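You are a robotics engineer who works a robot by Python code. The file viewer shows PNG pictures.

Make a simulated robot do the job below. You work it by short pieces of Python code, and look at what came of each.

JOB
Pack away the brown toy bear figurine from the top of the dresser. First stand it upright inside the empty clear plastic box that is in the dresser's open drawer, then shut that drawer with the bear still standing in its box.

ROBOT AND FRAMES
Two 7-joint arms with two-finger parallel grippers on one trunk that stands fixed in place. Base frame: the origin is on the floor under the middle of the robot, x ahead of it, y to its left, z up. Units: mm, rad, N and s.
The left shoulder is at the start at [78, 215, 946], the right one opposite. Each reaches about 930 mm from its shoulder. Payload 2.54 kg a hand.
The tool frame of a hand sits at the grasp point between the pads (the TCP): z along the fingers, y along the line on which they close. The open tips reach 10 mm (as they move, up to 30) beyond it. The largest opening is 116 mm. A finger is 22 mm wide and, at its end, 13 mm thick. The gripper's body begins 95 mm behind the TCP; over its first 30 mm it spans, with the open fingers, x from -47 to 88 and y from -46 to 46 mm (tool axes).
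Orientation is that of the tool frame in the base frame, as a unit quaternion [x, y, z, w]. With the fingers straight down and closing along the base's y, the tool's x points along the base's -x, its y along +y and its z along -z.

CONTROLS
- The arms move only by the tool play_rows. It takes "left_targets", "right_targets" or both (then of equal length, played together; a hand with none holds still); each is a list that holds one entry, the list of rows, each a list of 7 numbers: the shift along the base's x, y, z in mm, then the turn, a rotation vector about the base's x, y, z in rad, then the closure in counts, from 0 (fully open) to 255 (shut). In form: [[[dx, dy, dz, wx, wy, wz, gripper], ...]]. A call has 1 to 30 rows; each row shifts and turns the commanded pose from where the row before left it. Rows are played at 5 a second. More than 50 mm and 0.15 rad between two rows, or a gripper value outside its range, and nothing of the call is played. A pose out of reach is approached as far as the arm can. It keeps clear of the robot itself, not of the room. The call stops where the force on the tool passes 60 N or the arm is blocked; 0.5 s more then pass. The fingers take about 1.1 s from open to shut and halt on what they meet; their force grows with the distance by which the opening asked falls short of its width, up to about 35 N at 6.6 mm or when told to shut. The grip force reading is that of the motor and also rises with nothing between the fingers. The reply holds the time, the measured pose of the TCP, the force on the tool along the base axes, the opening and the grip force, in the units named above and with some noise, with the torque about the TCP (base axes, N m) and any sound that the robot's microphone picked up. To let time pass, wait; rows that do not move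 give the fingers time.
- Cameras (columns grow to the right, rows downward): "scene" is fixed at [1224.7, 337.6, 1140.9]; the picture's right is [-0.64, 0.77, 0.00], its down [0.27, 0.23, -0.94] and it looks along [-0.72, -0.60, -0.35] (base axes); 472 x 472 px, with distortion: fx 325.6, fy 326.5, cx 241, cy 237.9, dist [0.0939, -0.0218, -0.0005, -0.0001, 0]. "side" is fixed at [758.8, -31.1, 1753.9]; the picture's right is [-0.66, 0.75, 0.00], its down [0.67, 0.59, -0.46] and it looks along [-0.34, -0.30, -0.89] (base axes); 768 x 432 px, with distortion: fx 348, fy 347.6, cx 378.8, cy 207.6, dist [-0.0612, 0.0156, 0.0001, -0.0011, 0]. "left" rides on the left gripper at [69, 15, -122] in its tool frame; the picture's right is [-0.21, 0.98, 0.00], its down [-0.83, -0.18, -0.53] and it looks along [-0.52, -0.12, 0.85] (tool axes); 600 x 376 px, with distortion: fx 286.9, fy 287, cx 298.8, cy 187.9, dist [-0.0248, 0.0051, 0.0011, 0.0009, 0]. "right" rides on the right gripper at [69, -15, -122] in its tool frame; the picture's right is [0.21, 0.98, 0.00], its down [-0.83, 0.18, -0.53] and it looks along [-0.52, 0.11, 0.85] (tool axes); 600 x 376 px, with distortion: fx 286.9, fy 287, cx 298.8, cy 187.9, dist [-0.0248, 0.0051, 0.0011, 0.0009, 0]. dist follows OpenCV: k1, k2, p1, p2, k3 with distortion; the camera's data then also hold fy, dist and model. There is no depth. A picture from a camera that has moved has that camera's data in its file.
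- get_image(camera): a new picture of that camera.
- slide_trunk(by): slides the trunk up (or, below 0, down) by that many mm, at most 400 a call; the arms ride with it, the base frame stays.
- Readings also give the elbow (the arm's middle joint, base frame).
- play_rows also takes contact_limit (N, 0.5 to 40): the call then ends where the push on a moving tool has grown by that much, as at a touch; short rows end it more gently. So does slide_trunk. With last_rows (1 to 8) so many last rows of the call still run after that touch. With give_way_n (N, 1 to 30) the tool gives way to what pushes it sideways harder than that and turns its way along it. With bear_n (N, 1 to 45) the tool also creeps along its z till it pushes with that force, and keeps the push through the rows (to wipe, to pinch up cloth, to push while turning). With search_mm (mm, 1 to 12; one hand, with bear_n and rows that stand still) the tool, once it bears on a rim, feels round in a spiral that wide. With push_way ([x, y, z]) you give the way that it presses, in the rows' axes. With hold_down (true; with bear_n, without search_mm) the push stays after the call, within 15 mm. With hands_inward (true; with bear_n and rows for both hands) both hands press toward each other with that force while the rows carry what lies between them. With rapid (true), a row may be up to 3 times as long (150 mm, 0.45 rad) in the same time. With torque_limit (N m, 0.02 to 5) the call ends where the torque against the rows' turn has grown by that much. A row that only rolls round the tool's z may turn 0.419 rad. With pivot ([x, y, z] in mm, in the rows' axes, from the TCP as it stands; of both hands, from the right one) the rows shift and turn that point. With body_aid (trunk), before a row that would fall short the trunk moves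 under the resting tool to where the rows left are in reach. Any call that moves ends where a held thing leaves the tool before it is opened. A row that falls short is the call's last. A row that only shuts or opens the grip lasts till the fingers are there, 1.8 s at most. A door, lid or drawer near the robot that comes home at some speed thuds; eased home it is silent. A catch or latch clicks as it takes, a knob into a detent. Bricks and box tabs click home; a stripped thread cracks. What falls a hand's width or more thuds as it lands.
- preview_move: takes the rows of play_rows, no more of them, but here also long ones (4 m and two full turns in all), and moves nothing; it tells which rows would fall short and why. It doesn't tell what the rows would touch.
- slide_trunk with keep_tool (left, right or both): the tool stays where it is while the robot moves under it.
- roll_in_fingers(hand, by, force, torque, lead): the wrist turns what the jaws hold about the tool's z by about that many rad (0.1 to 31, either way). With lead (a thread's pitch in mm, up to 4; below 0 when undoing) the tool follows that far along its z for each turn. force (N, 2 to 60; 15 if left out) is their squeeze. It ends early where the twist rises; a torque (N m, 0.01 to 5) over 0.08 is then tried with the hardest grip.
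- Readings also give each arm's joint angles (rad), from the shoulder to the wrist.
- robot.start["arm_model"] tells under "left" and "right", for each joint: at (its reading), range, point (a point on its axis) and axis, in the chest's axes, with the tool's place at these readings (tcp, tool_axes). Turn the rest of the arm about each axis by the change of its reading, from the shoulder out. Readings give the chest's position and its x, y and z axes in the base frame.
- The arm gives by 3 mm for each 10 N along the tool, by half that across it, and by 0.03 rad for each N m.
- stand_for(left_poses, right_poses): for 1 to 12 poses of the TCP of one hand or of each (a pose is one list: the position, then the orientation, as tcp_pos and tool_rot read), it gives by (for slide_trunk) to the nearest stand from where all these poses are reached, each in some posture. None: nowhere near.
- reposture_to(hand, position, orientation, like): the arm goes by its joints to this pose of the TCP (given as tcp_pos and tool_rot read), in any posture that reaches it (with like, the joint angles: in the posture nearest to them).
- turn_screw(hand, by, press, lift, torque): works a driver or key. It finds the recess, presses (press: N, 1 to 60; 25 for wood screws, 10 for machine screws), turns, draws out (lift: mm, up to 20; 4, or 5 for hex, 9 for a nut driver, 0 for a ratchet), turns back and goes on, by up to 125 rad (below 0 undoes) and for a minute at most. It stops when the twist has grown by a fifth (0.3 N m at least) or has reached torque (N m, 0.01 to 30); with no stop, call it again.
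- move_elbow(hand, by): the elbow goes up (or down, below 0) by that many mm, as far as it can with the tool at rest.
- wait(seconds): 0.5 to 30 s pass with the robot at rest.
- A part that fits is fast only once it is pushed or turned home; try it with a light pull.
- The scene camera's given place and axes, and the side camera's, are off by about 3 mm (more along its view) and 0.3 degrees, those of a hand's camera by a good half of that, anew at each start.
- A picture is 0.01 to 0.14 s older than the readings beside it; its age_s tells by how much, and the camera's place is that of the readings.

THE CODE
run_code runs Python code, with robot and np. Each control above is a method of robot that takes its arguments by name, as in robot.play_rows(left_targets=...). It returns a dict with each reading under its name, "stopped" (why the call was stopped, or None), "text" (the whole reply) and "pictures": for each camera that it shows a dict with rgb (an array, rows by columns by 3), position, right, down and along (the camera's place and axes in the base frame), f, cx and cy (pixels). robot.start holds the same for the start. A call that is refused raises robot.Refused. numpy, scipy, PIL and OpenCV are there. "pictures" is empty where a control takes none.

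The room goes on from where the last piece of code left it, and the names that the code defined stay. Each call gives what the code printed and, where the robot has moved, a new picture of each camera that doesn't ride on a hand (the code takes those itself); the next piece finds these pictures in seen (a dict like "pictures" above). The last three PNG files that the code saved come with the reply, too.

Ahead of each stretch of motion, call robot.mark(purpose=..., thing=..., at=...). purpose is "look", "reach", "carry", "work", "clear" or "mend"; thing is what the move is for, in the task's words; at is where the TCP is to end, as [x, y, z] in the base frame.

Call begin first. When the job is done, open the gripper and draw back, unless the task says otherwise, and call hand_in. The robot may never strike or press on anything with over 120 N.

Request:
begin()

```text
The code runs in /workdir/runs/start0.
time: 0.0
left_tcp_pos: [405.3, -34.7, 1164.0]
left_tool_rot: [0.001, 1.0, 0.0, 0.0]
left_wrist_force: [-0.4, -0.3, 0.2]
left_ft_torque: [0.0, 0.0, -0.01]
left_opening: 116.2
left_finger_force: 0.0
left_joint angles: [2.571, 0.112, -1.672, 1.084, -0.649, 2.011, -2.004]
left_elbow: [267.8, 235.7, 1239.7]
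right_tcp_pos: [407.7, -404.5, 1162.1]
right_tool_rot: [0.0, 1.0, 0.0, -0.001]
right_wrist_force: [0.4, -0.2, -0.8]
right_ft_torque: [-0.01, 0.04, -0.01]
right_opening: 115.8
right_finger_force: 0.0
right_joint angles: [-0.031, 2.55, 0.307, 1.206, 2.501, -2.011, 0.04]
right_elbow: [105.8, -406.2, 1239.5]
trunk travel left (down, up): [-182.0, 107.0]
chest position: [48.0, 0.0, 945.3]
chest axes: [[1.0, -0.0002, 0.0], [0.0002, 1.0, 0.0], [0.0, 0.0, 1.0]]
at 0 s; pictures: scene, side
```

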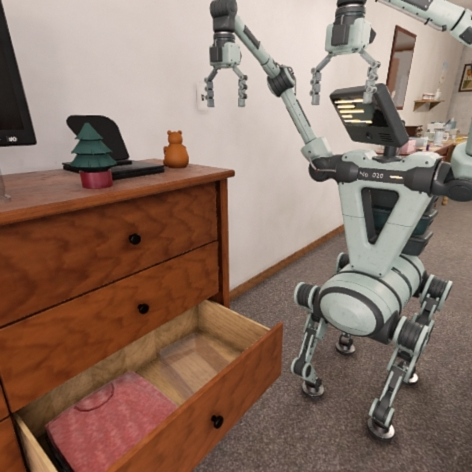

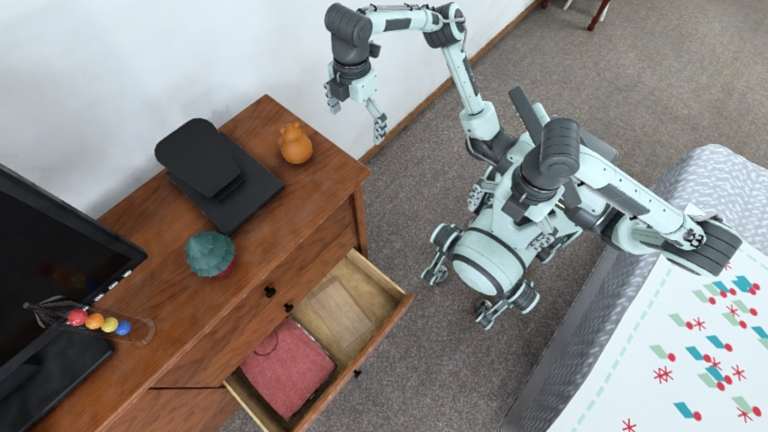

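```python
import cv2, os
from PIL import Image
from scipy.spatial.transform import Rotation as Rot
print(robot.start.keys())
print({k:v for k,v in robot.start.items() if k not in('pictures','text')})
P={}
for c in ['scene','side','left','right']:
    r=robot.get_image(camera=c)
    P[c]=r['pictures'][c]
    print(c,{k:v for k,v in P[c].items() if k!='rgb'})
def save(p,name,box=None,s=2):
    im=Image.fromarray(np.asarray(p['rgb'] if isinstance(p,dict) else p).astype(np.uint8))
    if box: im=im.crop(box)
    im=im.resize((int(im.width*s),int(im.height*s)),Image.BICUBIC)
    im.save(name)
save(P['left'],'l.png');save(P['right'],'r.png');save(P['scene'],'s.png',s=2.5)
```

```text
dict_keys(['stopped', 'text', 'time', 'left_tcp_pos', 'left_tool_rot', 'left_wrist_force', 'left_ft_torque', 'left_opening', 'left_finger_force', 'left_joint angles', 'left_elbow', 'right_tcp_pos', 'right_tool_rot', 'right_wrist_force', 'right_ft_torque', 'right_opening', 'right_finger_force', 'right_joint angles', 'right_elbow', 'trunk travel left (down, up)', 'chest position', 'chest axes', 'pictures', 'arm_model'])
{'stopped': None, 'time': 0.0, 'left_tcp_pos': [405.3, -34.7, 1164.0], 'left_tool_rot': [0.001, 1.0, 0.0, 0.0], 'left_wrist_force': [-0.4, -0.3, 0.2], 'left_ft_torque': [0.0, 0.0, -0.01], 'left_opening': 116.2, 'left_finger_force': 0.0, 'left_joint angles': [2.571, 0.112, -1.672, 1.084, -0.649, 2.011, -2.004], 'left_elbow': [267.8, 235.7, 1239.7], 'right_tcp_pos': [407.7, -404.5, 1162.1], 'right_tool_rot': [0.0, 1.0, 0.0, -0.001], 'right_wrist_force': [0.4, -0.2, -0.8], 'right_ft_torque': [-0.01, 0.04, -0.01], 'right_opening': 115.8, 'right_finger_force': 0.0, 'right_joint angles': [-0.031, 2.55, 0.307, 1.206, 2.501, -2.011, 0.04], 'right_elbow': [105.8, -406.2, 1239.5], 'trunk travel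 left (down, up)': [-182.0, 107.0], 'chest position': [48.0, 0.0, 945.3], 'chest axes': [[1.0, -0.0002, 0.0], [0.0002, 1.0, 0.0], [0.0, 0.0, 1.0]], 'arm_model': {'left': {'at': [2.57, 0.1124, -1.67133, 1.08437, -0.64979, 2.00992, -2.00277], 'range': [[-1.15192, 2.96706], [-0.40143, 2.56563], [-2.56563, 2.56563], [0.03491, 2.51327], [-2.86234, 2.86234], [-2.00713, 2.00713], [-3.00197, 3.00197]], 'point': [[30.0, 150.6, 0.0], [30.0, 215.0, 0.0], [86.4, 226.8, 87.8], [221.0, 234.5, 293.3], [270.5, 156.3, 354.0], [358.1, -33.6, 452.4], [358.1, -33.7, 397.4]], 'axis': [[0.0, -1.0, 0.0], [-0.841, 0.0, 0.541], [-0.5376, -0.1121, -0.8357], [0.8307, 0.0997, -0.5477], [-0.3792, 0.8216, -0.4256], [0.908, 0.419, -0.0003], [0.0, 0.0006, 1.0]], 'slides': [False, False, False, False, False, False, False], 'tcp': [358.1, -33.8, 217.4], 'tool_axes': [[-1.0, -0.0003, 0.0], [-0.0003, 1.0, -0.0006], [0.0, -0.0006, -1.0]]}, 'right': {'at': [-0.03159, 2.55062, 0.30788, 1.20637, 2.50193, -2.0101, 0.04067], 'range': [[-1.15192, 2.96706], [-0.40143, 2.56563], [-2.56563, 2.56563], [0.03491, 2.51327], [-2.86234, 2.86234], [-2.00713, 2.00713], [-3.00197, 3.00197]], 'point': [[30.0, -150.6, 0.0], [30.0, -215.0, 0.0], [32.8, -273.5, 87.1], [58.4, -405.0, 293.3], [150.4, -413.2, 354.1], [359.5, -404.7, 452.4], [359.5, -404.7, 397.4]], 'axis': [[0.0, -1.0, 0.0], [-0.9995, 0.0, 0.0317], [0.0263, -0.5572, 0.83], [-0.2862, 0.7913, 0.5403], [0.9043, 0.0366, 0.4253], [0.0404, -0.9992, 0.0], [0.0001, 0.0, -1.0]], 'slides': [False, False, False, False, False, False, False], 'tcp': [359.5, -404.7, 217.4], 'tool_axes': [[-1.0, 0.0002, -0.0001], [0.0002, 1.0, 0.0], [0.0001, 0.0, -1.0]]}}}
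scene {'position': array([1224.7,  337.6, 1140.9]), 'right': array([-0.6416,  0.7671,  0.    ]), 'down': array([ 0.2719,  0.2274, -0.9351]), 'along': array([-0.7173, -0.5999, -0.3544]), 'f': 325.6, 'cx': 241.0, 'cy': 237.9, 'fy': 326.5, 'dist': array([ 0.0939, -0.0218, -0.0005, -0.0001,  0.    ]), 'model': 'radial', 'age_s': 0.091}
side {'position': array([ 758.8,  -31.1, 1753.9]), 'right': array([-0.659 ,  0.7522,  0.    ]), 'down': array([ 0.6693,  0.5864, -0.4562]), 'along': array([-0.3432, -0.3006, -0.8899]), 'f': 348.0, 'cx': 378.8, 'cy': 207.6, 'fy': 347.6, 'dist': array([-0.0612,  0.0156,  0.0001, -0.0011,  0.    ]), 'model': 'radial', 'age_s': 0.105}
left {'position': array([ 336.2,  -18.6, 1285. ]), 'right': array([ 0.2154,  0.9765, -0.    ]), 'down': array([ 0.8261, -0.1823,  0.5333]), 'along': array([ 0.5207, -0.1149, -0.846 ]), 'f': 286.9, 'cx': 298.8, 'cy': 187.9, 'fy': 287.0, 'dist': array([-0.0248,  0.0051,  0.0011,  0.0009,  0.    ]), 'model': 'radial', 'age_s': 0.087}
right {'position': array([ 337.2, -420.4, 1284.2]), 'right': array([-0.2132,  0.977 ,  0.001 ]), 'down': array([0.8253, 0.1795, 0.5355]), 'along': array([ 0.523 ,  0.1149, -0.8445]), 'f': 286.9, 'cx': 298.8, 'cy': 187.9, 'fy': 287.0, 'dist': array([-0.0248,  0.0051,  0.0011,  0.0009,  0.    ]), 'model': 'radial', 'age_s': 0.098}
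at 0 s; pictures: l.png, r.png, s.png
```

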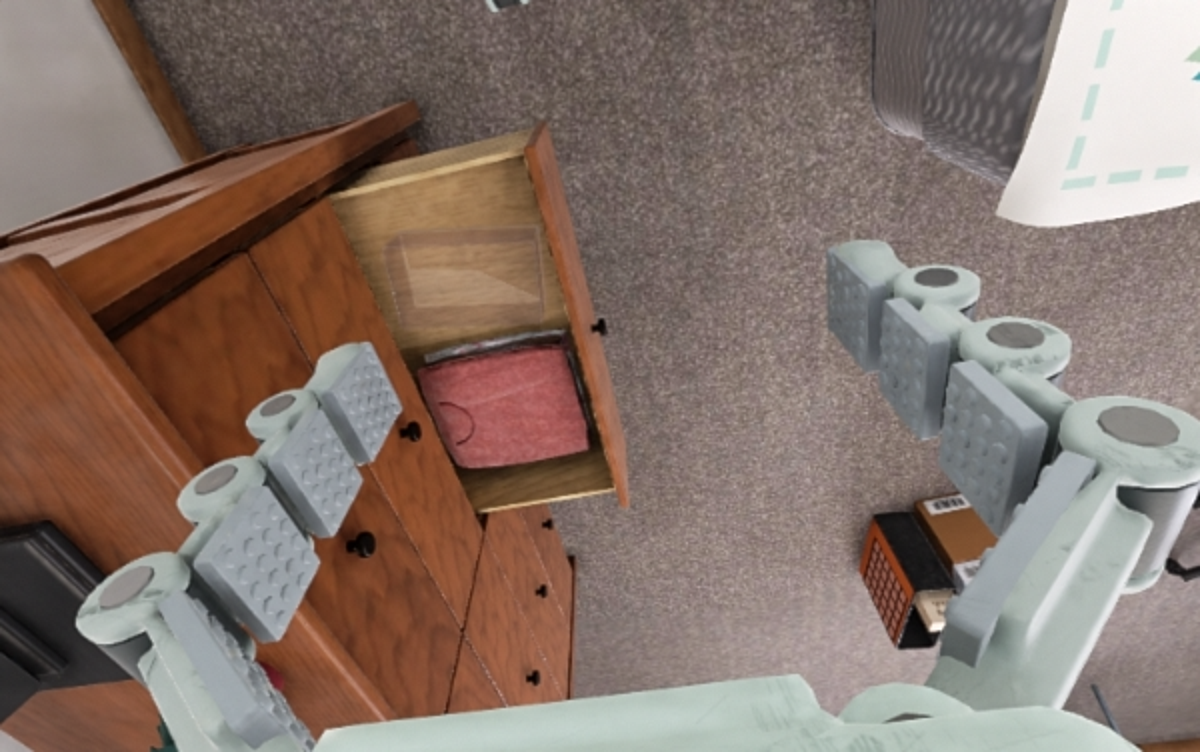

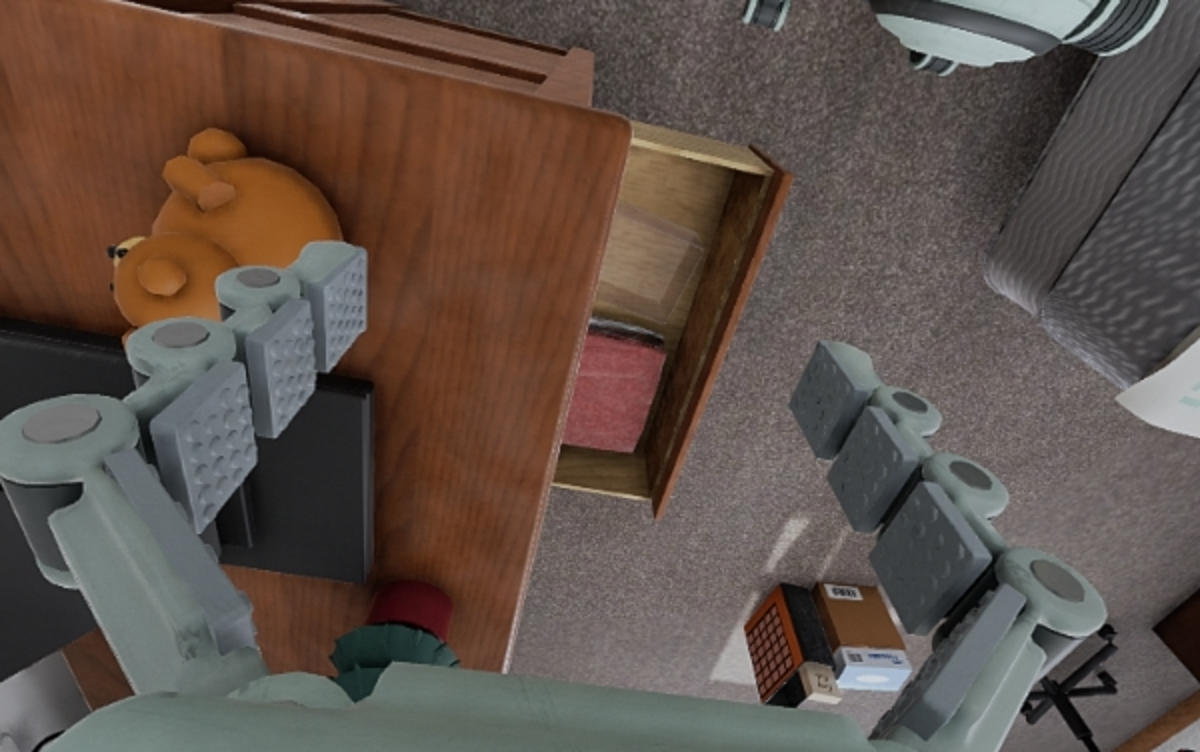

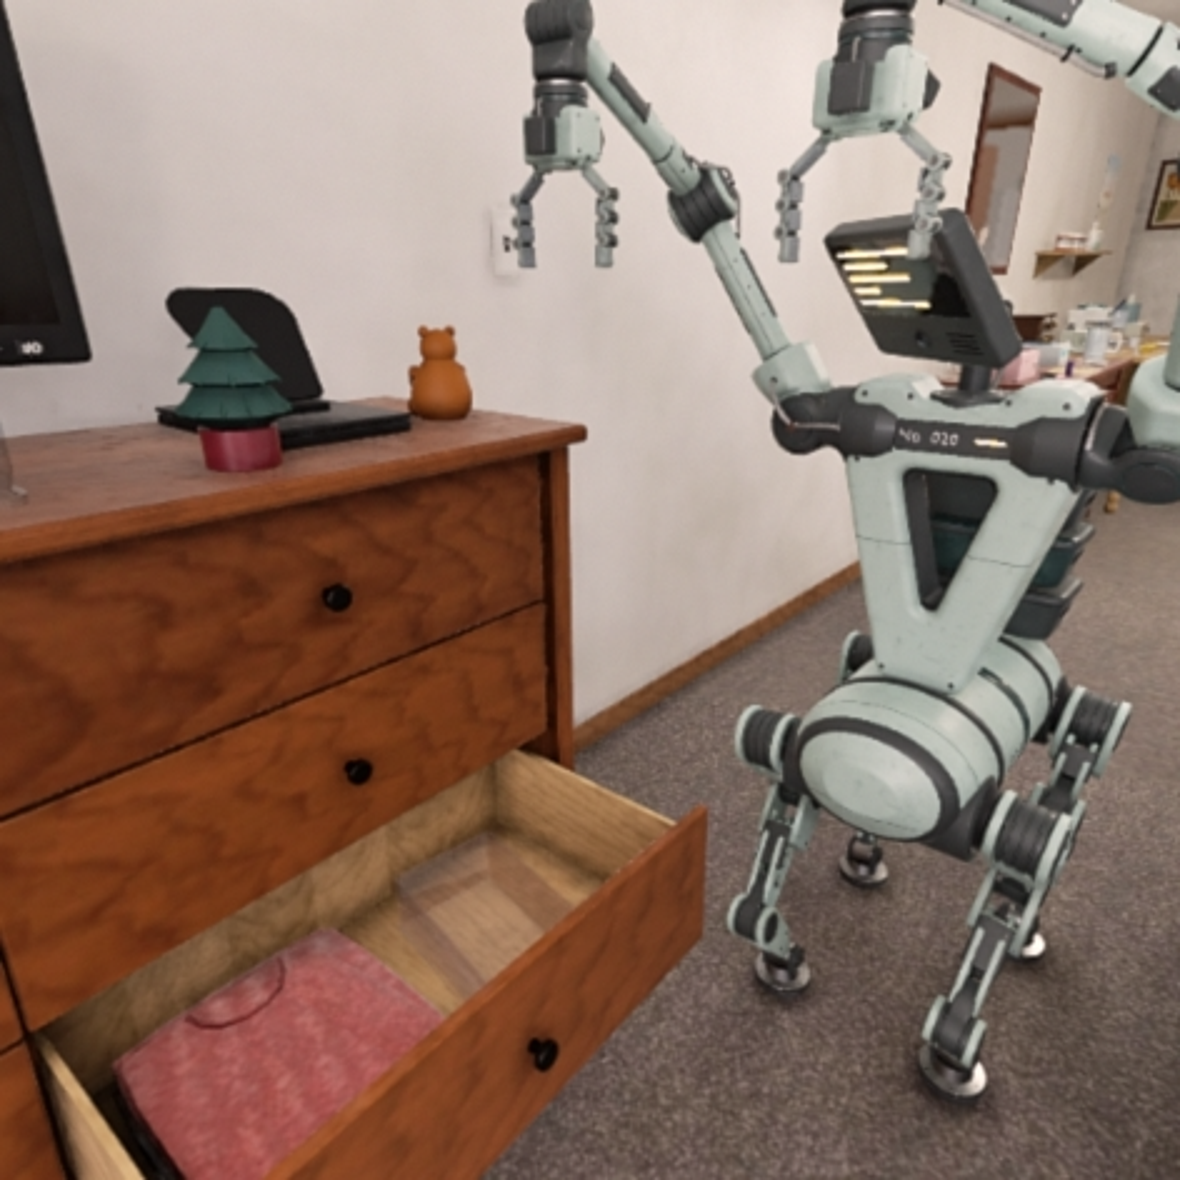

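```python
def K(p): return np.array([[p['f'],0,p['cx']],[0,p['fy'],p['cy']],[0,0,1.]])
def ray(p,u,v):
    x=cv2.undistortPoints(np.array([[[u,v]]],float),K(p),np.array(p['dist'],float))[0,0]
    d=x[0]*p['right']+x[1]*p['down']+p['along']
    return np.array(p['position'],float),d/np.linalg.norm(d)
def proj(p,X):
    X=np.atleast_2d(np.array(X,float))-p['position']
    Xc=np.stack([X@p['right'],X@p['down'],X@p['along']],1)
    return cv2.projectPoints(Xc,np.zeros(3),np.zeros(3),K(p),np.array(p['dist'],float))[0][:,0]
def tri(*obs):
    A=np.zeros((3,3));b=np.zeros(3);rs=[]
    for p,u,v in obs:
        o,d=ray(p,u,v);M=np.eye(3)-np.outer(d,d);A+=M;b+=M@o;rs.append((o,M))
    X=np.linalg.solve(A,b)
    return X.round(1),[round(float(np.linalg.norm(M@(X-o))),1) for o,M in rs]
def onplane(p,u,v,val,ax=2):
    o,d=ray(p,u,v);return (o+d*(val-o[ax])/d[ax]).round(1)
from PIL import ImageDraw
def zoom(p,name,box,s=6,gain=1.0,pts=None,step=20):
    im=Image.fromarray(np.clip(np.asarray(p['rgb'])*gain,0,255).astype(np.uint8)).crop(box)
    im=im.resize((int(im.width*s),int(im.height*s)),Image.BICUBIC)
    d=ImageDraw.Draw(im)
    for u in range((box[0]//step+1)*step,box[2],step):
        x=(u-box[0]+.5)*s; d.line([x,0,x,10],fill=(0,255,255)); d.text((x+2,10),str(u),fill=(0,255,255))
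    for v in range((box[1]//step+1)*step,box[3],step):
        y=(v-box[1]+.5)*s; d.line([0,y,10,y],fill=(0,255,255)); d.text((12,y-4),str(v),fill=(0,255,255))
    if pts is not None:
        for u,v in proj(p,pts):
            x=(u-box[0]+.5)*s;y=(v-box[1]+.5)*s;d.ellipse([x-2,y-2,x+2,y+2],fill=(0,255,0))
    im.save(name)
zoom(P['side'],'a.png',(270,230,430,390),s=7,gain=1.4)
zoom(P['left'],'b.png',(150,50,330,200),s=7,gain=1.3)
zoom(P['scene'],'c.png',(140,280,300,440),s=7,gain=1.3)
```

```text
at 0 s; pictures: a.png, b.png, c.png
```

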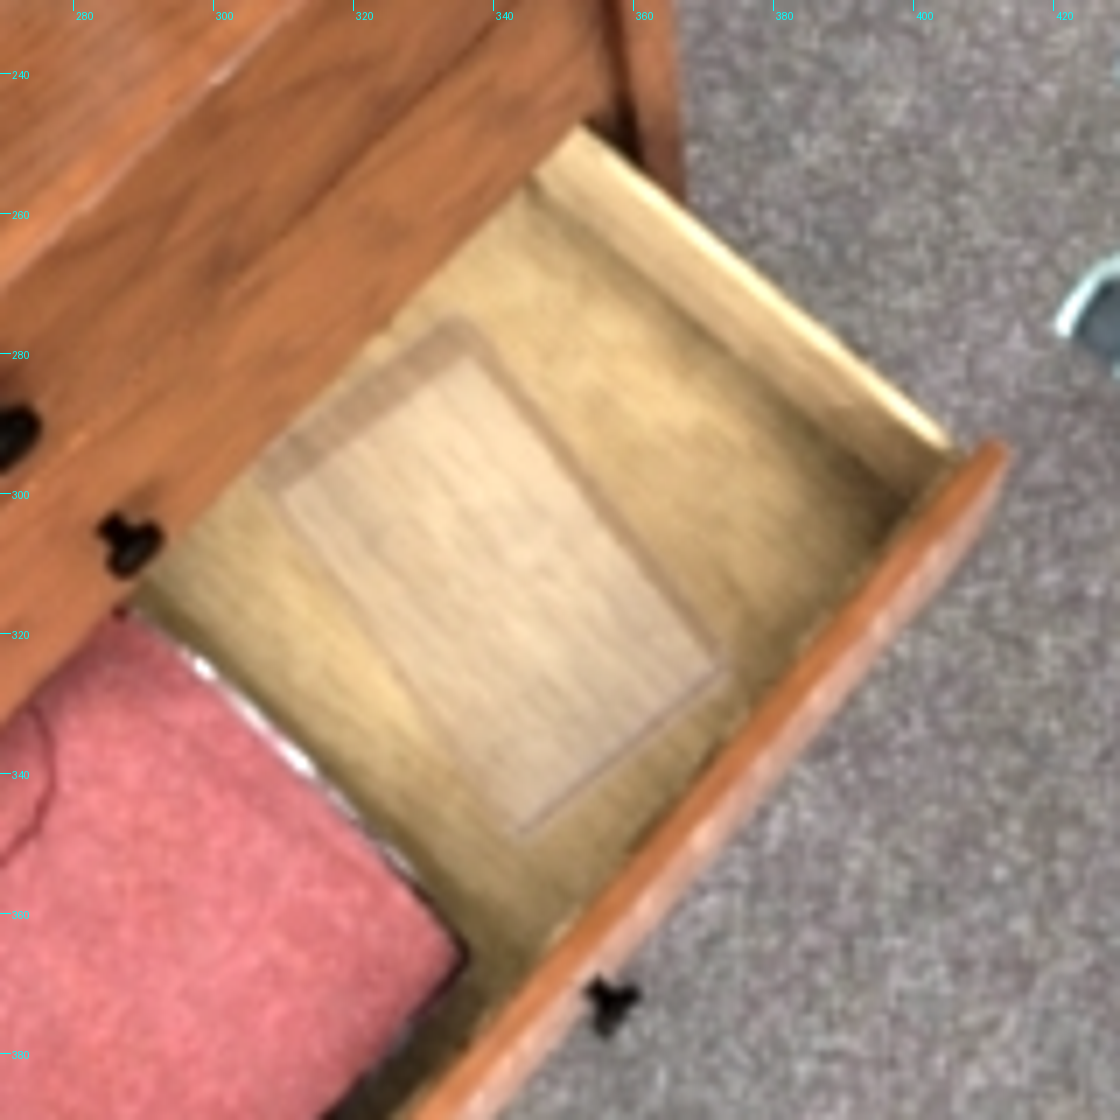

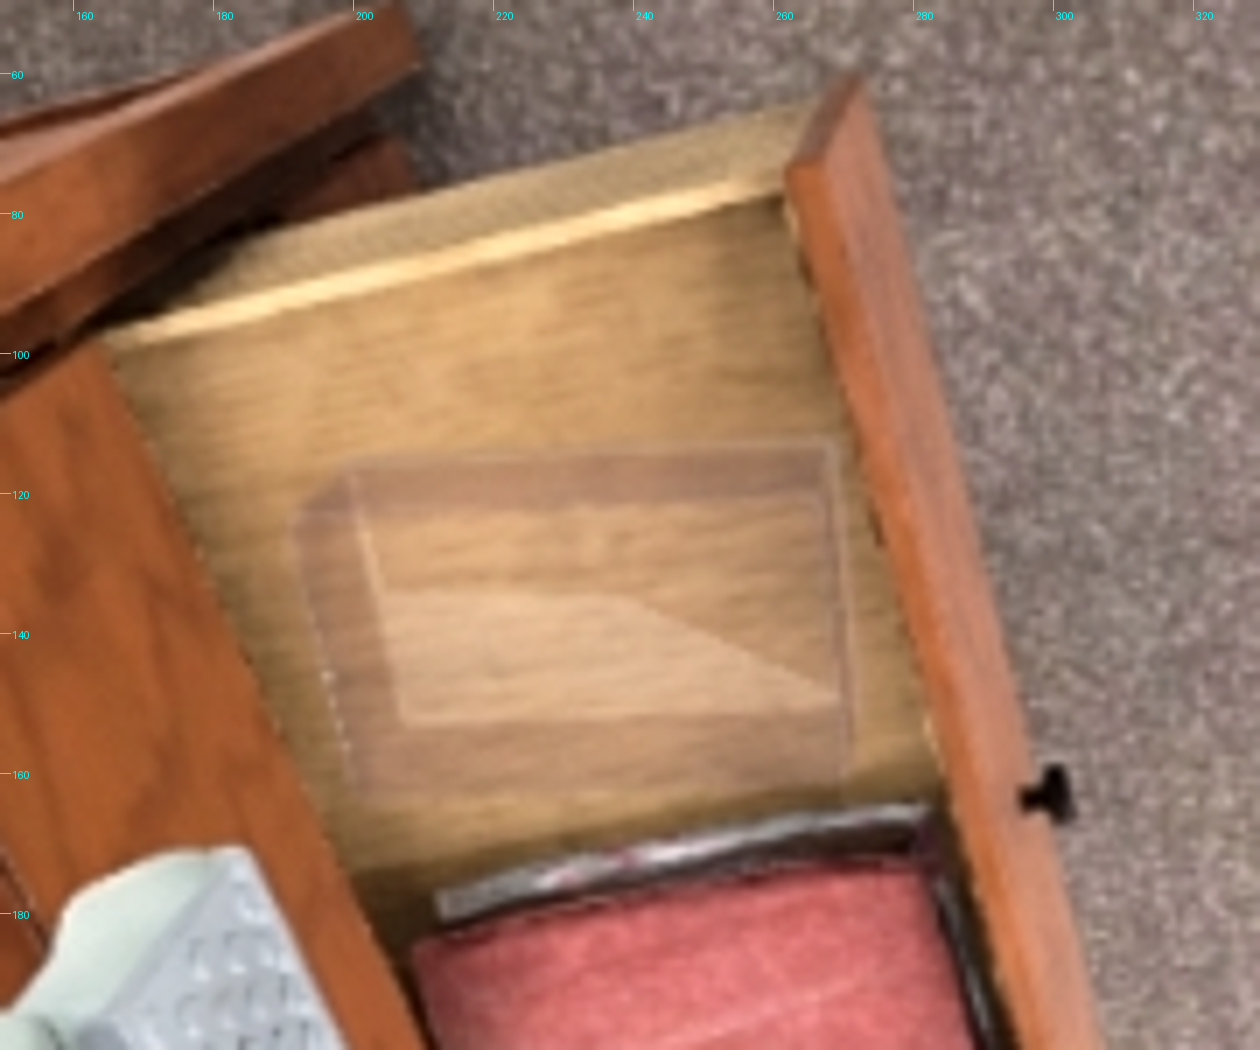

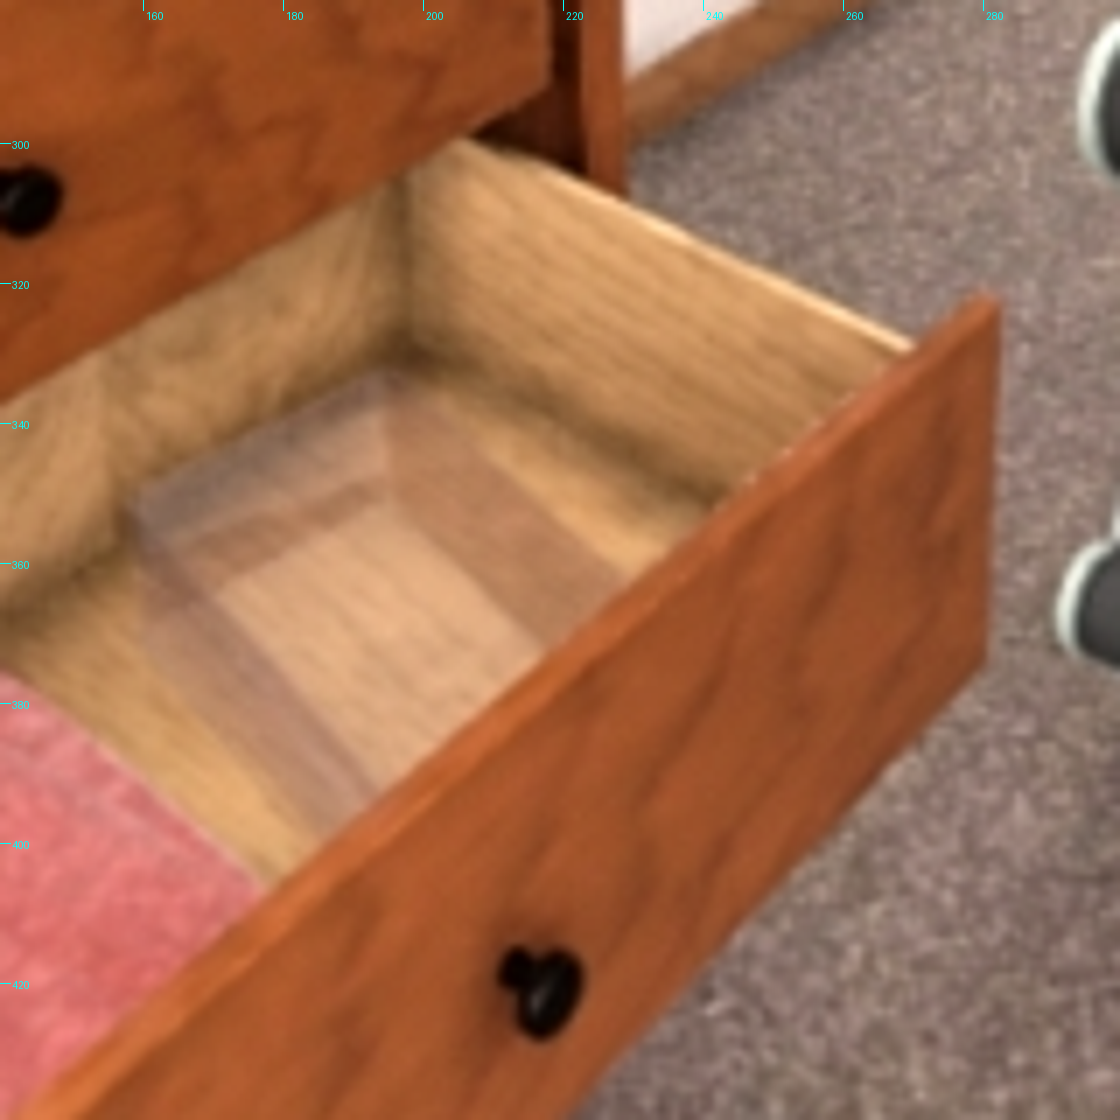

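```python
S,D,L,Rr=P['scene'],P['side'],P['left'],P['right']
def Z(p,box,s):
    return lambda x,y:(p,box[0]+x/s-.5,box[1]+y/s-.5)
d=Z(D,(270,230),7);l=Z(L,(150,50),7);s=Z(S,(140,280),7)
s25=Z(S,(0,0),2.5); l2=Z(L,(0,0),2); r2=Z(Rr,(0,0),2)
print('front top corner near', tri(d(1003,445),l(800,172),s(988,297),r2(785,173)))
print('front bottom corner near', tri(l(862,75),s(986,660)))
print('knob', tri(d(622,1010),l(1062,793),s(552,993)))
print('knob2', tri(d(140,552),l2(415,432),s(35,202)))
print('knob1', tri((D,271,292),l2(366,544),s25(340,597)))
print('box rim back -x', tri(d(455,312),l(292,515),s(385,368)))
print('box rim back +x', tri(d(252,462),l(355,797),s(128,500)))
print('box rim front -x', tri(d(733,678),l(822,493),r2(706,250)))
print('box rim front +x', tri(d(517,845),l(845,785),r2(668,316)))
print('box bot back -x', tri(d(470,358),l(350,462),s(397,505)))
print('box bot back +x', tri(d(283,495),l(405,722),s(145,650)))
print('drawer side top at carcass', tri(d(580,128),l(105,340),s(465,140)))
print('top corner', tri((D,370,171),s25(585,428),r2(630,120),l2(35,255)))
print('front top far', tri(l2(623,505),r2(657,518)))
zoom(D,'a.png',(240,90,380,210),s=8,gain=1.4)
zoom(Rr,'b.png',(30,40,210,220),s=6,gain=1.4)
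zoom(S,'c.png',(140,110,240,190),s=11,gain=1.3,step=10)
```

```text
front top corner near (array([ 456.3, -138.1,  508.7]), [5.3, 0.8, 2.9, 5.1])
front bottom corner near (array([ 454.5, -130.3,  308.5]), [1.0, 1.0])
knob (array([ 781.2, -107.1,  407.2]), [2.9, 2.2, 1.5])
knob2 (array([ 782.4, -391.2,  619.9]), [2.2, 1.7, 0.9])
knob1 (array([ 782.4, -392.7,  831.6]), [1.1, 2.1, 2.1])
box rim back -x (array([ 572. , -426.2,  398. ]), [5.4, 5.2, 3.6])
box rim back +x (array([ 712.2, -452.7,  395.6]), [2.5, 1.9, 1.2])
box rim front -x (array([ 618.9, -179.4,  379.5]), [6.2, 7.7, 1.7])
box rim front +x (array([ 757.5, -207.7,  381.4]), [6.4, 9.7, 9.3])
box bot back -x (array([ 574.1, -422.9,  316.1]), [6.7, 4.8, 3.0])
box bot back +x (array([ 711.6, -451.2,  308.5]), [1.6, 1.3, 0.7])
drawer side top at carcass (array([ 470.7, -438. ,  476.8]), [14.3, 10.0, 22.8])
top corner (array([ 381.2, -393.5,  954.3]), [0.4, 8.5, 1.6, 7.9])
front top far (array([1099.1, -140.3,  511.2]), [1.6, 1.6])
at 0 s; pictures: a.png, b.png, c.png
```

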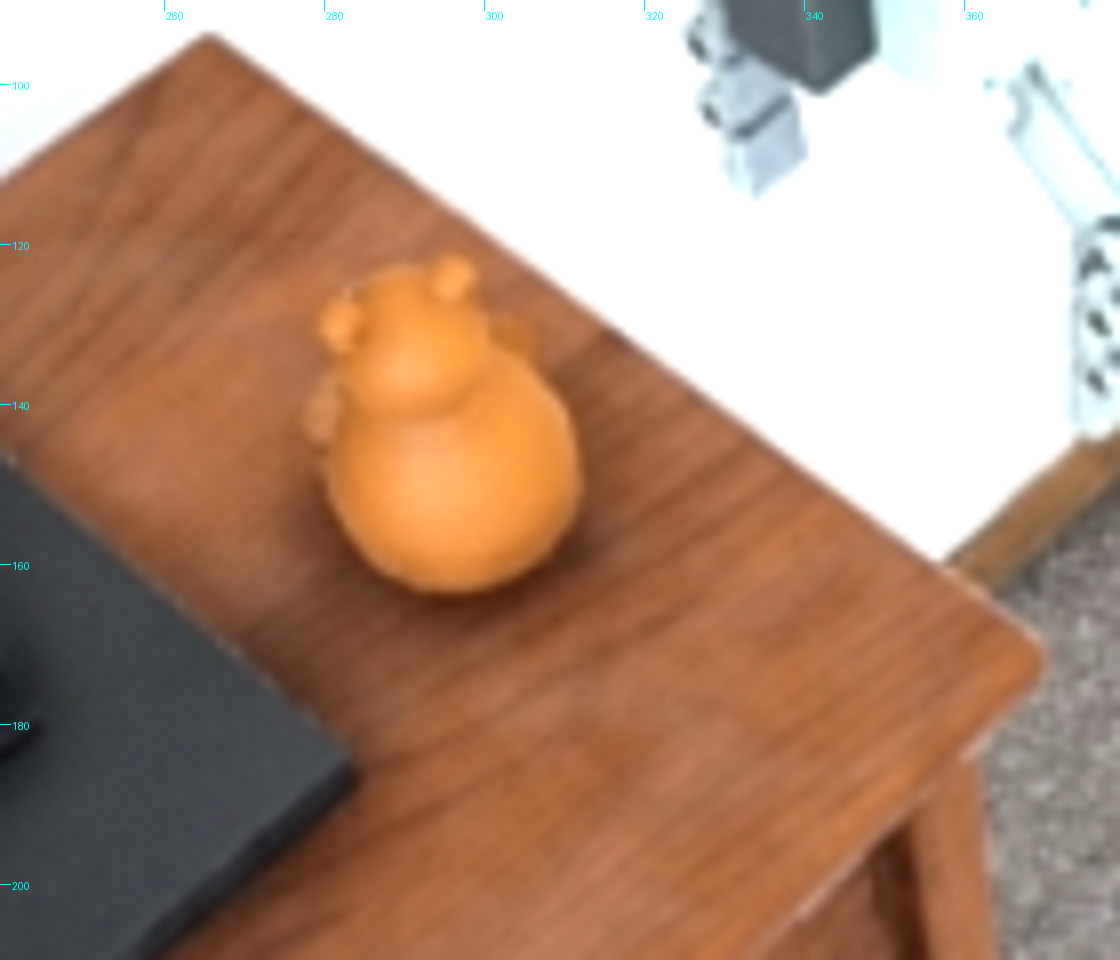

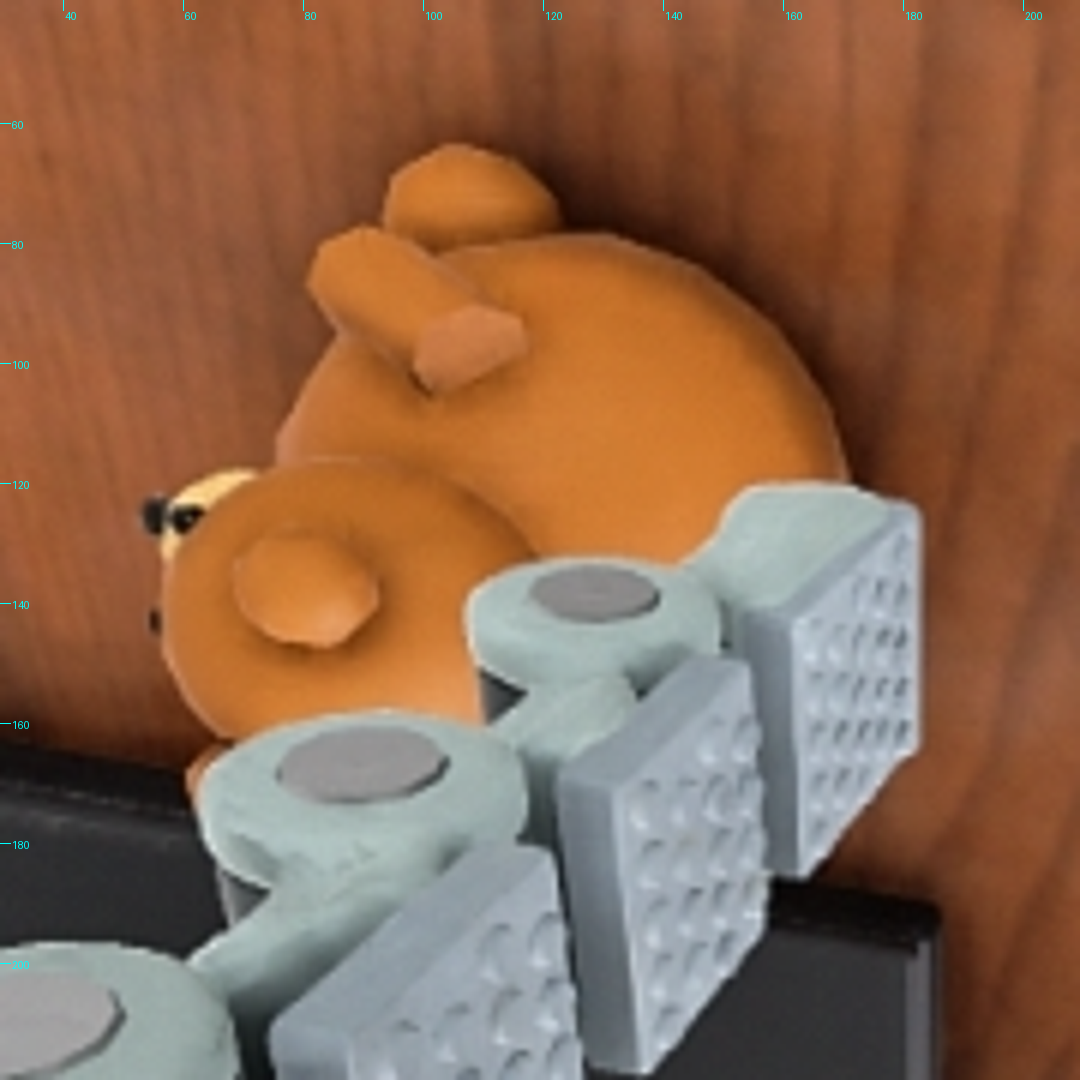

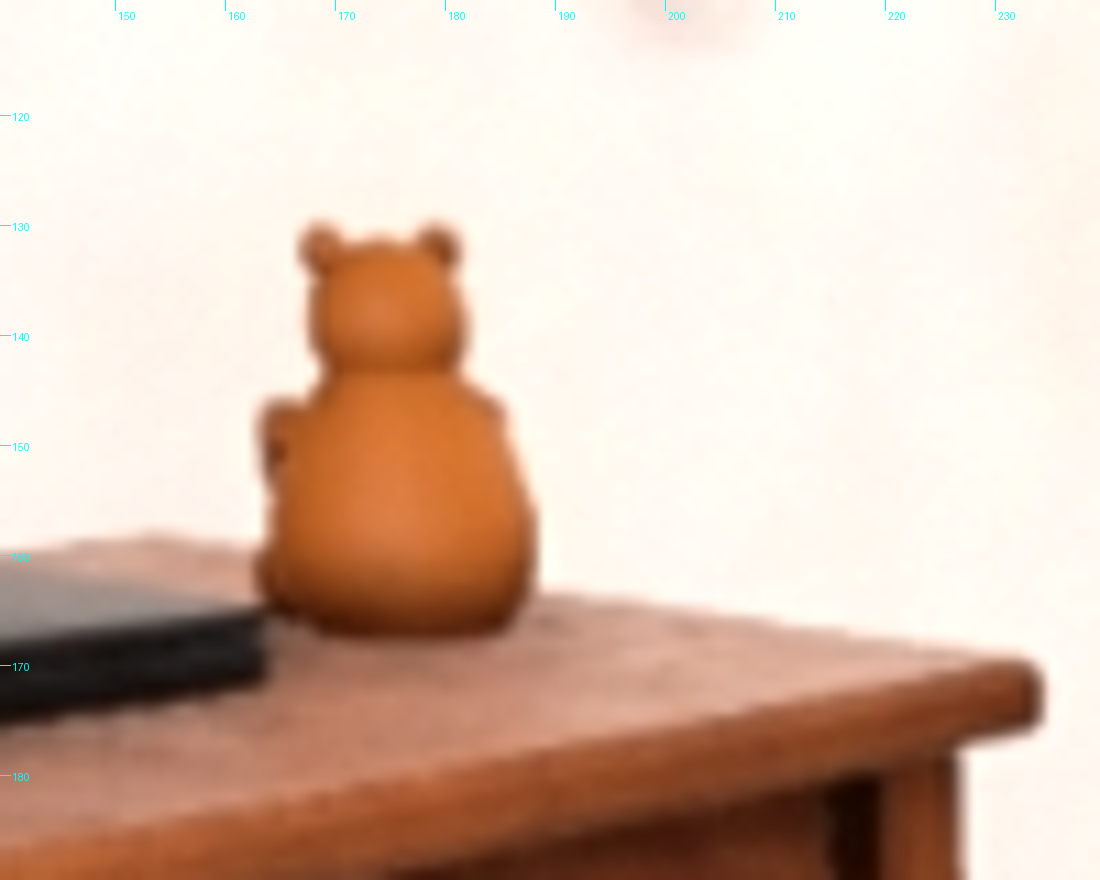

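```python
d=Z(D,(240,90),8);r=Z(Rr,(30,40),6);s=Z(S,(140,110),11)
e1=tri(d(453,277),r(305,588),s(438,245));print('ear R',e1)
e2=tri(d(340,322),s(320,245));print('ear L',e2)
print('head',tri(d(415,342),r(350,620),s(386,318)))
print('body',tri(d(453,468),r(565,470),s(402,520)))
print('top corner',tri(d(1043,655),s(1035,662),r2(631,118)))
print('back corner',tri(d(210,33),s(160,535)))
print('black corner top',tri(d(355,757),s(262,608),r(938,935)))
print('black corner bot',tri(d(357,782),s(268,678),r(938,905)))
c=np.array([455,-570,1000.])
o=S['position'];n=c-o;n[2]=0;n/=np.linalg.norm(n);t=np.array([n[1],-n[0],0])
def pl(p,u,v):
    o,dd=ray(p,u,v);return (o+dd*((c-o)@n)/(dd@n)).round(1)
for nm,a,b in [('ears',(300,245),(460,245)),('head',(308,320),(466,320)),('neck',(326,378),(462,378)),('sh',(260,415),(505,415)),('belly',(270,535),(537,535)),('bot',(320,630),(505,630)),('top',(385,238),(438,222))]:
    A=pl(*s(*a));B=pl(*s(*b));print(nm,A,B,np.linalg.norm(A-B).round(1),(A+B)/2)
```

```text
ear R (array([ 458.4, -571.1, 1078. ]), [1.0, 3.1, 4.0])
ear L (array([ 495.2, -583.4, 1080.5]), [2.1, 2.1])
head (array([ 474.3, -579.1, 1056.9]), [2.0, 2.5, 4.1])
body (array([ 474.7, -578.6,  995.5]), [3.9, 4.1, 5.1])
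top corner (array([ 382.4, -394.2,  961. ]), [4.7, 5.1, 4.6])
back corner (array([ 388.2, -826.2,  965.3]), [2.9, 2.9])
black corner top (array([ 571.7, -521.4,  983.9]), [0.7, 6.8, 6.7])
black corner bot (array([ 573.2, -524.6,  966.2]), [0.7, 3.0, 3.2])
ears [ 491.5 -601.  1080.1] [ 455.  -570.  1080.2] 47.9 [ 473.25 -585.5  1080.15]
head [ 491.2 -600.7 1058.5] [ 454.8 -569.8 1058.4] 47.7 [ 473.   -585.25 1058.45]
neck [ 488.2 -598.2 1041.5] [ 456.7 -571.4 1041.3] 41.4 [ 472.45 -584.8  1041.4 ]
sh [ 504.1 -611.6 1030.7] [ 447.2 -563.4 1030.2] 74.6 [ 475.65 -587.5  1030.45]
belly [ 504.3 -611.8  994.8] [ 441.4 -558.5  993.7] 82.5 [ 472.85 -585.15  994.25]
bot [ 494.6 -603.6  965.4] [ 450.5 -566.2  964.4] 57.8 [ 472.55 -584.9   964.9 ]
top [ 472.1 -584.5 1082.1] [ 459.6 -573.9 1086.7] 17.0 [ 465.85 -579.2  1084.4 ]
at 0 s; pictures: none, as the robot has not moved
```

```python
R0=Rot.from_quat([0,1,0,0])
def ori(yaw,tilt):
    # yaw about base z (deg) from the standard down pose, tilt about tool y
    return Rot.from_euler('z',yaw,degrees=True)*R0*Rot.from_euler('y',tilt,degrees=True)
def pose(p,R): return list(map(float,p))+list(map(float,R.as_quat()))
for yaw in (71.5,-108.5):
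    for t in (0,15,30,45):
        tt=t if yaw>0 else -t
        R=ori(yaw,tt); z=R.apply([0,0,1])
        g=np.array([474,-579,1066.])
        r=robot.stand_for(right_poses=[pose(g,R),pose(g-60*z,R)])
        print(yaw,tt,z.round(2),r['text'])
        rv=(R*R0.inv()).as_rotvec()
        a=g-60*z-np.array(robot.start['right_tcp_pos'])
        r=robot.preview_move(right_targets=[[list(a)+list(rv)+[0],list(60*z)+[0,0,0,0]]])
        print('   ',r['text'])
print(r)
```

```text
71.5 0 [ 0.  0. -1.] by: 100.0
    every row is in reach
71.5 15 [-0.08 -0.25 -0.97] by: 100.0
    right hand would fall short: row 1 (row 1: joint 2, 6 at its end (1 is at the shoulder); short by 146.0 mm and 1.047 rad; another posture of the arm reaches the last pose; with body_aid the robot looks for a place from which the rows are in reach)
71.5 30 [-0.16 -0.47 -0.87] by: 100.0
    right hand would fall short: row 1 (row 1: joint 2, 6 at its end (1 is at the shoulder); short by 163.0 mm and 1.274 rad; another posture of the arm reaches the last pose; with body_aid the robot looks for a place from which the rows are in reach)
71.5 45 [-0.22 -0.67 -0.71] by: 100.0
    right hand would fall short: row 1, 2 (row 1: joint 2, 6 at its end (1 is at the shoulder); short by 159.0 mm and 1.414 rad; another posture of the arm reaches the last pose; with body_aid the robot looks for a place from which the rows are in reach)
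-108.5 0 [ 0.  0. -1.] by: 100.0
    every row is in reach
-108.5 -15 [-0.08 -0.25 -0.97] by: 100.0
    every row is in reach
-108.5 -30 [-0.16 -0.47 -0.87] by: 100.0
    every row is in reach
-108.5 -45 [-0.22 -0.67 -0.71] by: 100.0
    every row is in reach
{'stopped': None, 'text': 'every row is in reach', 'every row is in reach': '', 'pictures': {}}
at 0 s; pictures: scene, side
```

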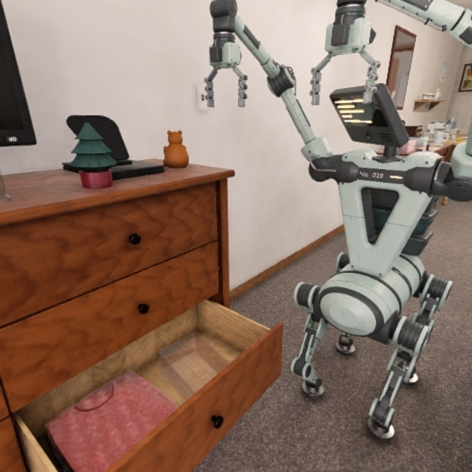

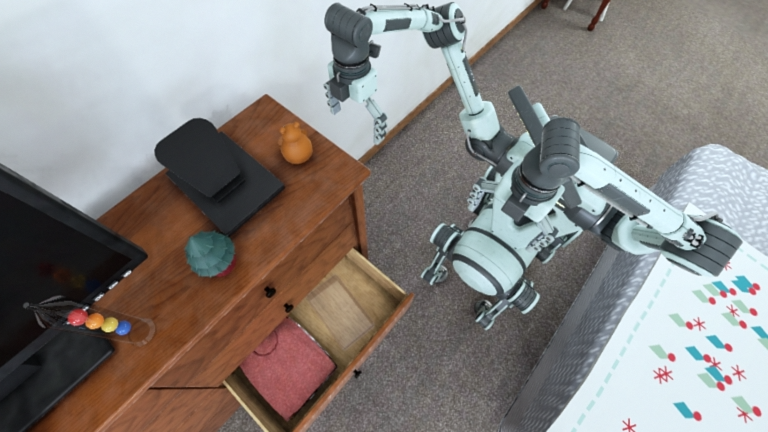

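```python
AM=robot.start['arm_model']['right']
def fk(q,chest):
    Rm=np.eye(3);t=np.zeros(3);pts=[]
    for i in range(7):
        p=np.array(AM['point'][i]);a=np.array(AM['axis'][i]);a=a/np.linalg.norm(a)
        pts.append(Rm@p+t+chest)
        Ri=Rot.from_rotvec(a*(q[i]-AM['at'][i])).as_matrix()
        t=t+Rm@(p-Ri@p);Rm=Rm@Ri
    return Rm@np.array(AM['tcp'])+t+chest, Rot.from_matrix(Rm@np.array(AM['tool_axes']).T), np.array(pts)
lo,hi=np.array(AM['range']).T
from scipy.optimize import least_squares
def ik(p,R,q0,chest,w=3):
    def f(q):
        a,B,_=fk(q,chest)
        return np.r_[a-p,300*(B*R.inv()).as_rotvec(),w*(q-q0)]
    s=least_squares(f,np.clip(q0,lo+1e-4,hi-1e-4),bounds=(lo,hi))
    return s.x,np.linalg.norm(s.fun[:6])
from scipy.spatial.transform import Slerp
def sim(wps,q,chest):
    p0,Ra,_=fk(q,chest);chest=np.array(chest,float)
    for p1,Rb,cz in wps:
        c0=chest[2]
        for u in np.linspace(0,1,13)[1:]:
            chest[2]=c0+(cz-c0)*u
            q,e=ik(p0+(np.array(p1)-p0)*u,Slerp([0,1],Rot.concatenate([Ra,Rb]))(u),q,chest)
        pts=fk(q,chest)[2]
        print(np.round(p1),cz,'err',round(e,1),'q',q.round(2),'elbow',pts[3].round(),'wrist',pts[5].round())
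        p0,Ra=np.array(p1,float),Rb
    return q
q0=np.array(robot.start['right_joint angles']);ch=np.array([48,0,945.3])
for t,yp in((-15,-108.5),(-20,-60),(-20,-30),(-20,0),(-30,-30)):
    print(t,yp,ori(yp,t).apply([0,0,1]).round(2))
    Rg=ori(-108.5,t);Rp=ori(yp,t);g=np.array([474,-579,1066.])
    sim([(g-70*Rg.apply([0,0,1]),Rg,945),(g,Rg,945),(g+[0,0,40],Rg,945),([560,-280,1100],Rg,945),([660,-275,700],Rp,945),([670,-285,420],Rp,850)],q0,ch)
    print(robot.stand_for(right_poses=[pose([670,-285,420],Rp)])['text'])
d1=Z(D,(0,0),1)
print('tree tip',tri(d1(197,243),s25(219,305)),'pot',onplane(*s25(243,465),964))
print('lid corner',tri(d1(203,119),s25(270,293)),tri(d1(156,150),s25(172,292)))
```

```text
-15 -108.5 [-0.08 -0.25 -0.97]
[ 480. -562. 1134.] 945 err 0.0 q [-0.4   2.57  0.24  0.73  2.17 -1.97  1.48] elbow [ 211. -402. 1210.] wrist [ 499. -504. 1361.]
[ 474. -579. 1066.] 945 err 0.0 q [-0.3   2.45  0.19  1.02  2.13 -1.83  1.6 ] elbow [ 177. -436. 1198.] wrist [ 493. -521. 1293.]
[ 474. -579. 1106.] 945 err 0.0 q [-0.35  2.51  0.21  0.85  2.15 -1.91  1.51] elbow [ 195. -420. 1205.] wrist [ 493. -521. 1333.]
[ 560 -280 1100] 945 err 39.8 q [-0.63  2.57  1.05  1.2   2.06 -2.01  2.35] elbow [ 264. -391. 1185.] wrist [ 543. -242. 1309.]
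[ 660 -275  700] 945 err 37.0 q [-1.15  2.57  0.84  1.36  1.88 -1.33  2.5 ] elbow [ 359. -393. 1055.] wrist [ 640. -239.  940.]
[ 670 -285  420] 850 err 120.8 q [-1.15  2.57  0.47  1.53  1.89 -0.8   2.56] elbow [ 358. -398.  955.] wrist [ 582. -287.  723.]
by: -100.0
-20 -60 [ 0.17 -0.3  -0.94]
[ 482. -556. 1132.] 945 err 0.0 q [-0.38  2.57  0.28  0.82  2.08 -1.96  1.53] elbow [ 207. -401. 1213.] wrist [ 507. -480. 1353.]
[ 474. -579. 1066.] 945 err 0.0 q [-0.3   2.44  0.23  1.07  2.03 -1.83  1.65] elbow [ 178. -436. 1198.] wrist [ 500. -503. 1287.]
[ 474. -579. 1106.] 945 err 0.0 q [-0.35  2.5   0.25  0.91  2.05 -1.91  1.55] elbow [ 192. -420. 1205.] wrist [ 500. -503. 1327.]
[ 560 -280 1100] 945 err 52.2 q [-0.61  2.57  1.03  1.26  2.02 -2.01  2.35] elbow [ 261. -391. 1187.] wrist [ 539. -231. 1299.]
[ 660 -275  700] 945 err 6.3 q [-1.15  2.57  0.84  1.48  1.63 -1.21  1.87] elbow [ 359. -393. 1055.] wrist [ 614. -210.  923.]
[ 670 -285  420] 850 err 99.3 q [-1.15  2.57  0.45  1.63  1.54 -0.68  2.04] elbow [ 358. -398.  955.] wrist [ 557. -275.  707.]
by: -100.0
-20 -30 [ 0.3  -0.17 -0.94]
[ 482. -556. 1132.] 945 err 0.0 q [-0.38  2.57  0.28  0.82  2.08 -1.96  1.53] elbow [ 207. -401. 1213.] wrist [ 507. -480. 1353.]
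[ 474. -579. 1066.] 945 err 0.0 q [-0.3   2.44  0.23  1.07  2.03 -1.83  1.65] elbow [ 178. -436. 1198.] wrist [ 500. -503. 1287.]
[ 474. -579. 1106.] 945 err 0.0 q [-0.35  2.5   0.25  0.91  2.05 -1.91  1.55] elbow [ 192. -420. 1205.] wrist [ 500. -503. 1327.]
[ 560 -280 1100] 945 err 52.2 q [-0.61  2.57  1.03  1.26  2.02 -2.01  2.35] elbow [ 261. -391. 1187.] wrist [ 539. -231. 1299.]
[ 660 -275  700] 945 err 0.0 q [-1.15  2.45  0.88  1.58  1.54 -1.08  1.4 ] elbow [ 339. -426. 1047.] wrist [ 590. -235.  921.]
[ 670 -285  420] 850 err 78.1 q [-1.15  2.57  0.4   1.64  1.45 -0.51  1.62] elbow [ 358. -399.  954.] wrist [ 548. -287.  695.]
by: -100.0
-20 0 [ 0.34  0.   -0.94]
[ 482. -556. 1132.] 945 err 0.0 q [-0.38  2.57  0.28  0.82  2.08 -1.96  1.53] elbow [ 207. -401. 1213.] wrist [ 507. -480. 1353.]
[ 474. -579. 1066.] 945 err 0.0 q [-0.3   2.44  0.23  1.07  2.03 -1.83  1.65] elbow [ 178. -436. 1198.] wrist [ 500. -503. 1287.]
[ 474. -579. 1106.] 945 err 0.0 q [-0.35  2.5   0.25  0.91  2.05 -1.91  1.55] elbow [ 192. -420. 1205.] wrist [ 500. -503. 1327.]
[ 560 -280 1100] 945 err 52.2 q [-0.61  2.57  1.03  1.26  2.02 -2.01  2.35] elbow [ 261. -391. 1187.] wrist [ 539. -231. 1299.]
[ 660 -275  700] 945 err 0.0 q [-1.15  2.34  0.89  1.62  1.6  -0.94  0.79] elbow [ 316. -456. 1037.] wrist [ 580. -275.  921.]
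[ 670 -285  420] 850 err 63.3 q [-1.15  2.57  0.33  1.61  1.6  -0.32  0.99] elbow [ 357. -400.  954.] wrist [ 548. -310.  686.]
by: -100.0
-30 -30 [ 0.43 -0.25 -0.87]
[ 485. -546. 1127.] 945 err 0.0 q [-0.37  2.57  0.35  0.98  1.91 -1.96  1.64] elbow [ 204. -400. 1215.] wrist [ 522. -434. 1330.]
[ 474. -579. 1066.] 945 err 0.0 q [-0.31  2.44  0.29  1.17  1.86 -1.86  1.72] elbow [ 180. -437. 1197.] wrist [ 511. -468. 1270.]
[ 474. -579. 1106.] 945 err 0.0 q [-0.34  2.5   0.31  1.03  1.87 -1.91  1.62] elbow [ 190. -421. 1206.] wrist [ 511. -468. 1310.]
[ 560 -280 1100] 945 err 77.4 q [-0.59  2.57  0.98  1.36  1.94 -2.01  2.35] elbow [ 255. -392. 1191.] wrist [ 532. -213. 1278.]
[ 660 -275  700] 945 err 0.0 q [-1.15  2.43  0.86  1.71  1.27 -1.08  1.62] elbow [ 335. -431. 1045.] wrist [ 558. -216.  904.]
[ 670 -285  420] 850 err 80.5 q [-1.15  2.57  0.39  1.72  1.06 -0.56  1.98] elbow [ 357. -399.  954.] wrist [ 526. -276.  685.]
by: -100.0
tree tip (array([ 814.3, -471.4, 1115.1]), [4.7, 4.7]) pot [ 814.1 -489.6  964. ]
lid corner (array([ 616.9, -725.9, 1121.6]), [5.8, 5.8]) (array([ 740.8, -728.6, 1122.5]), [1.9, 1.9])
at 0 s; pictures: scene, side
```

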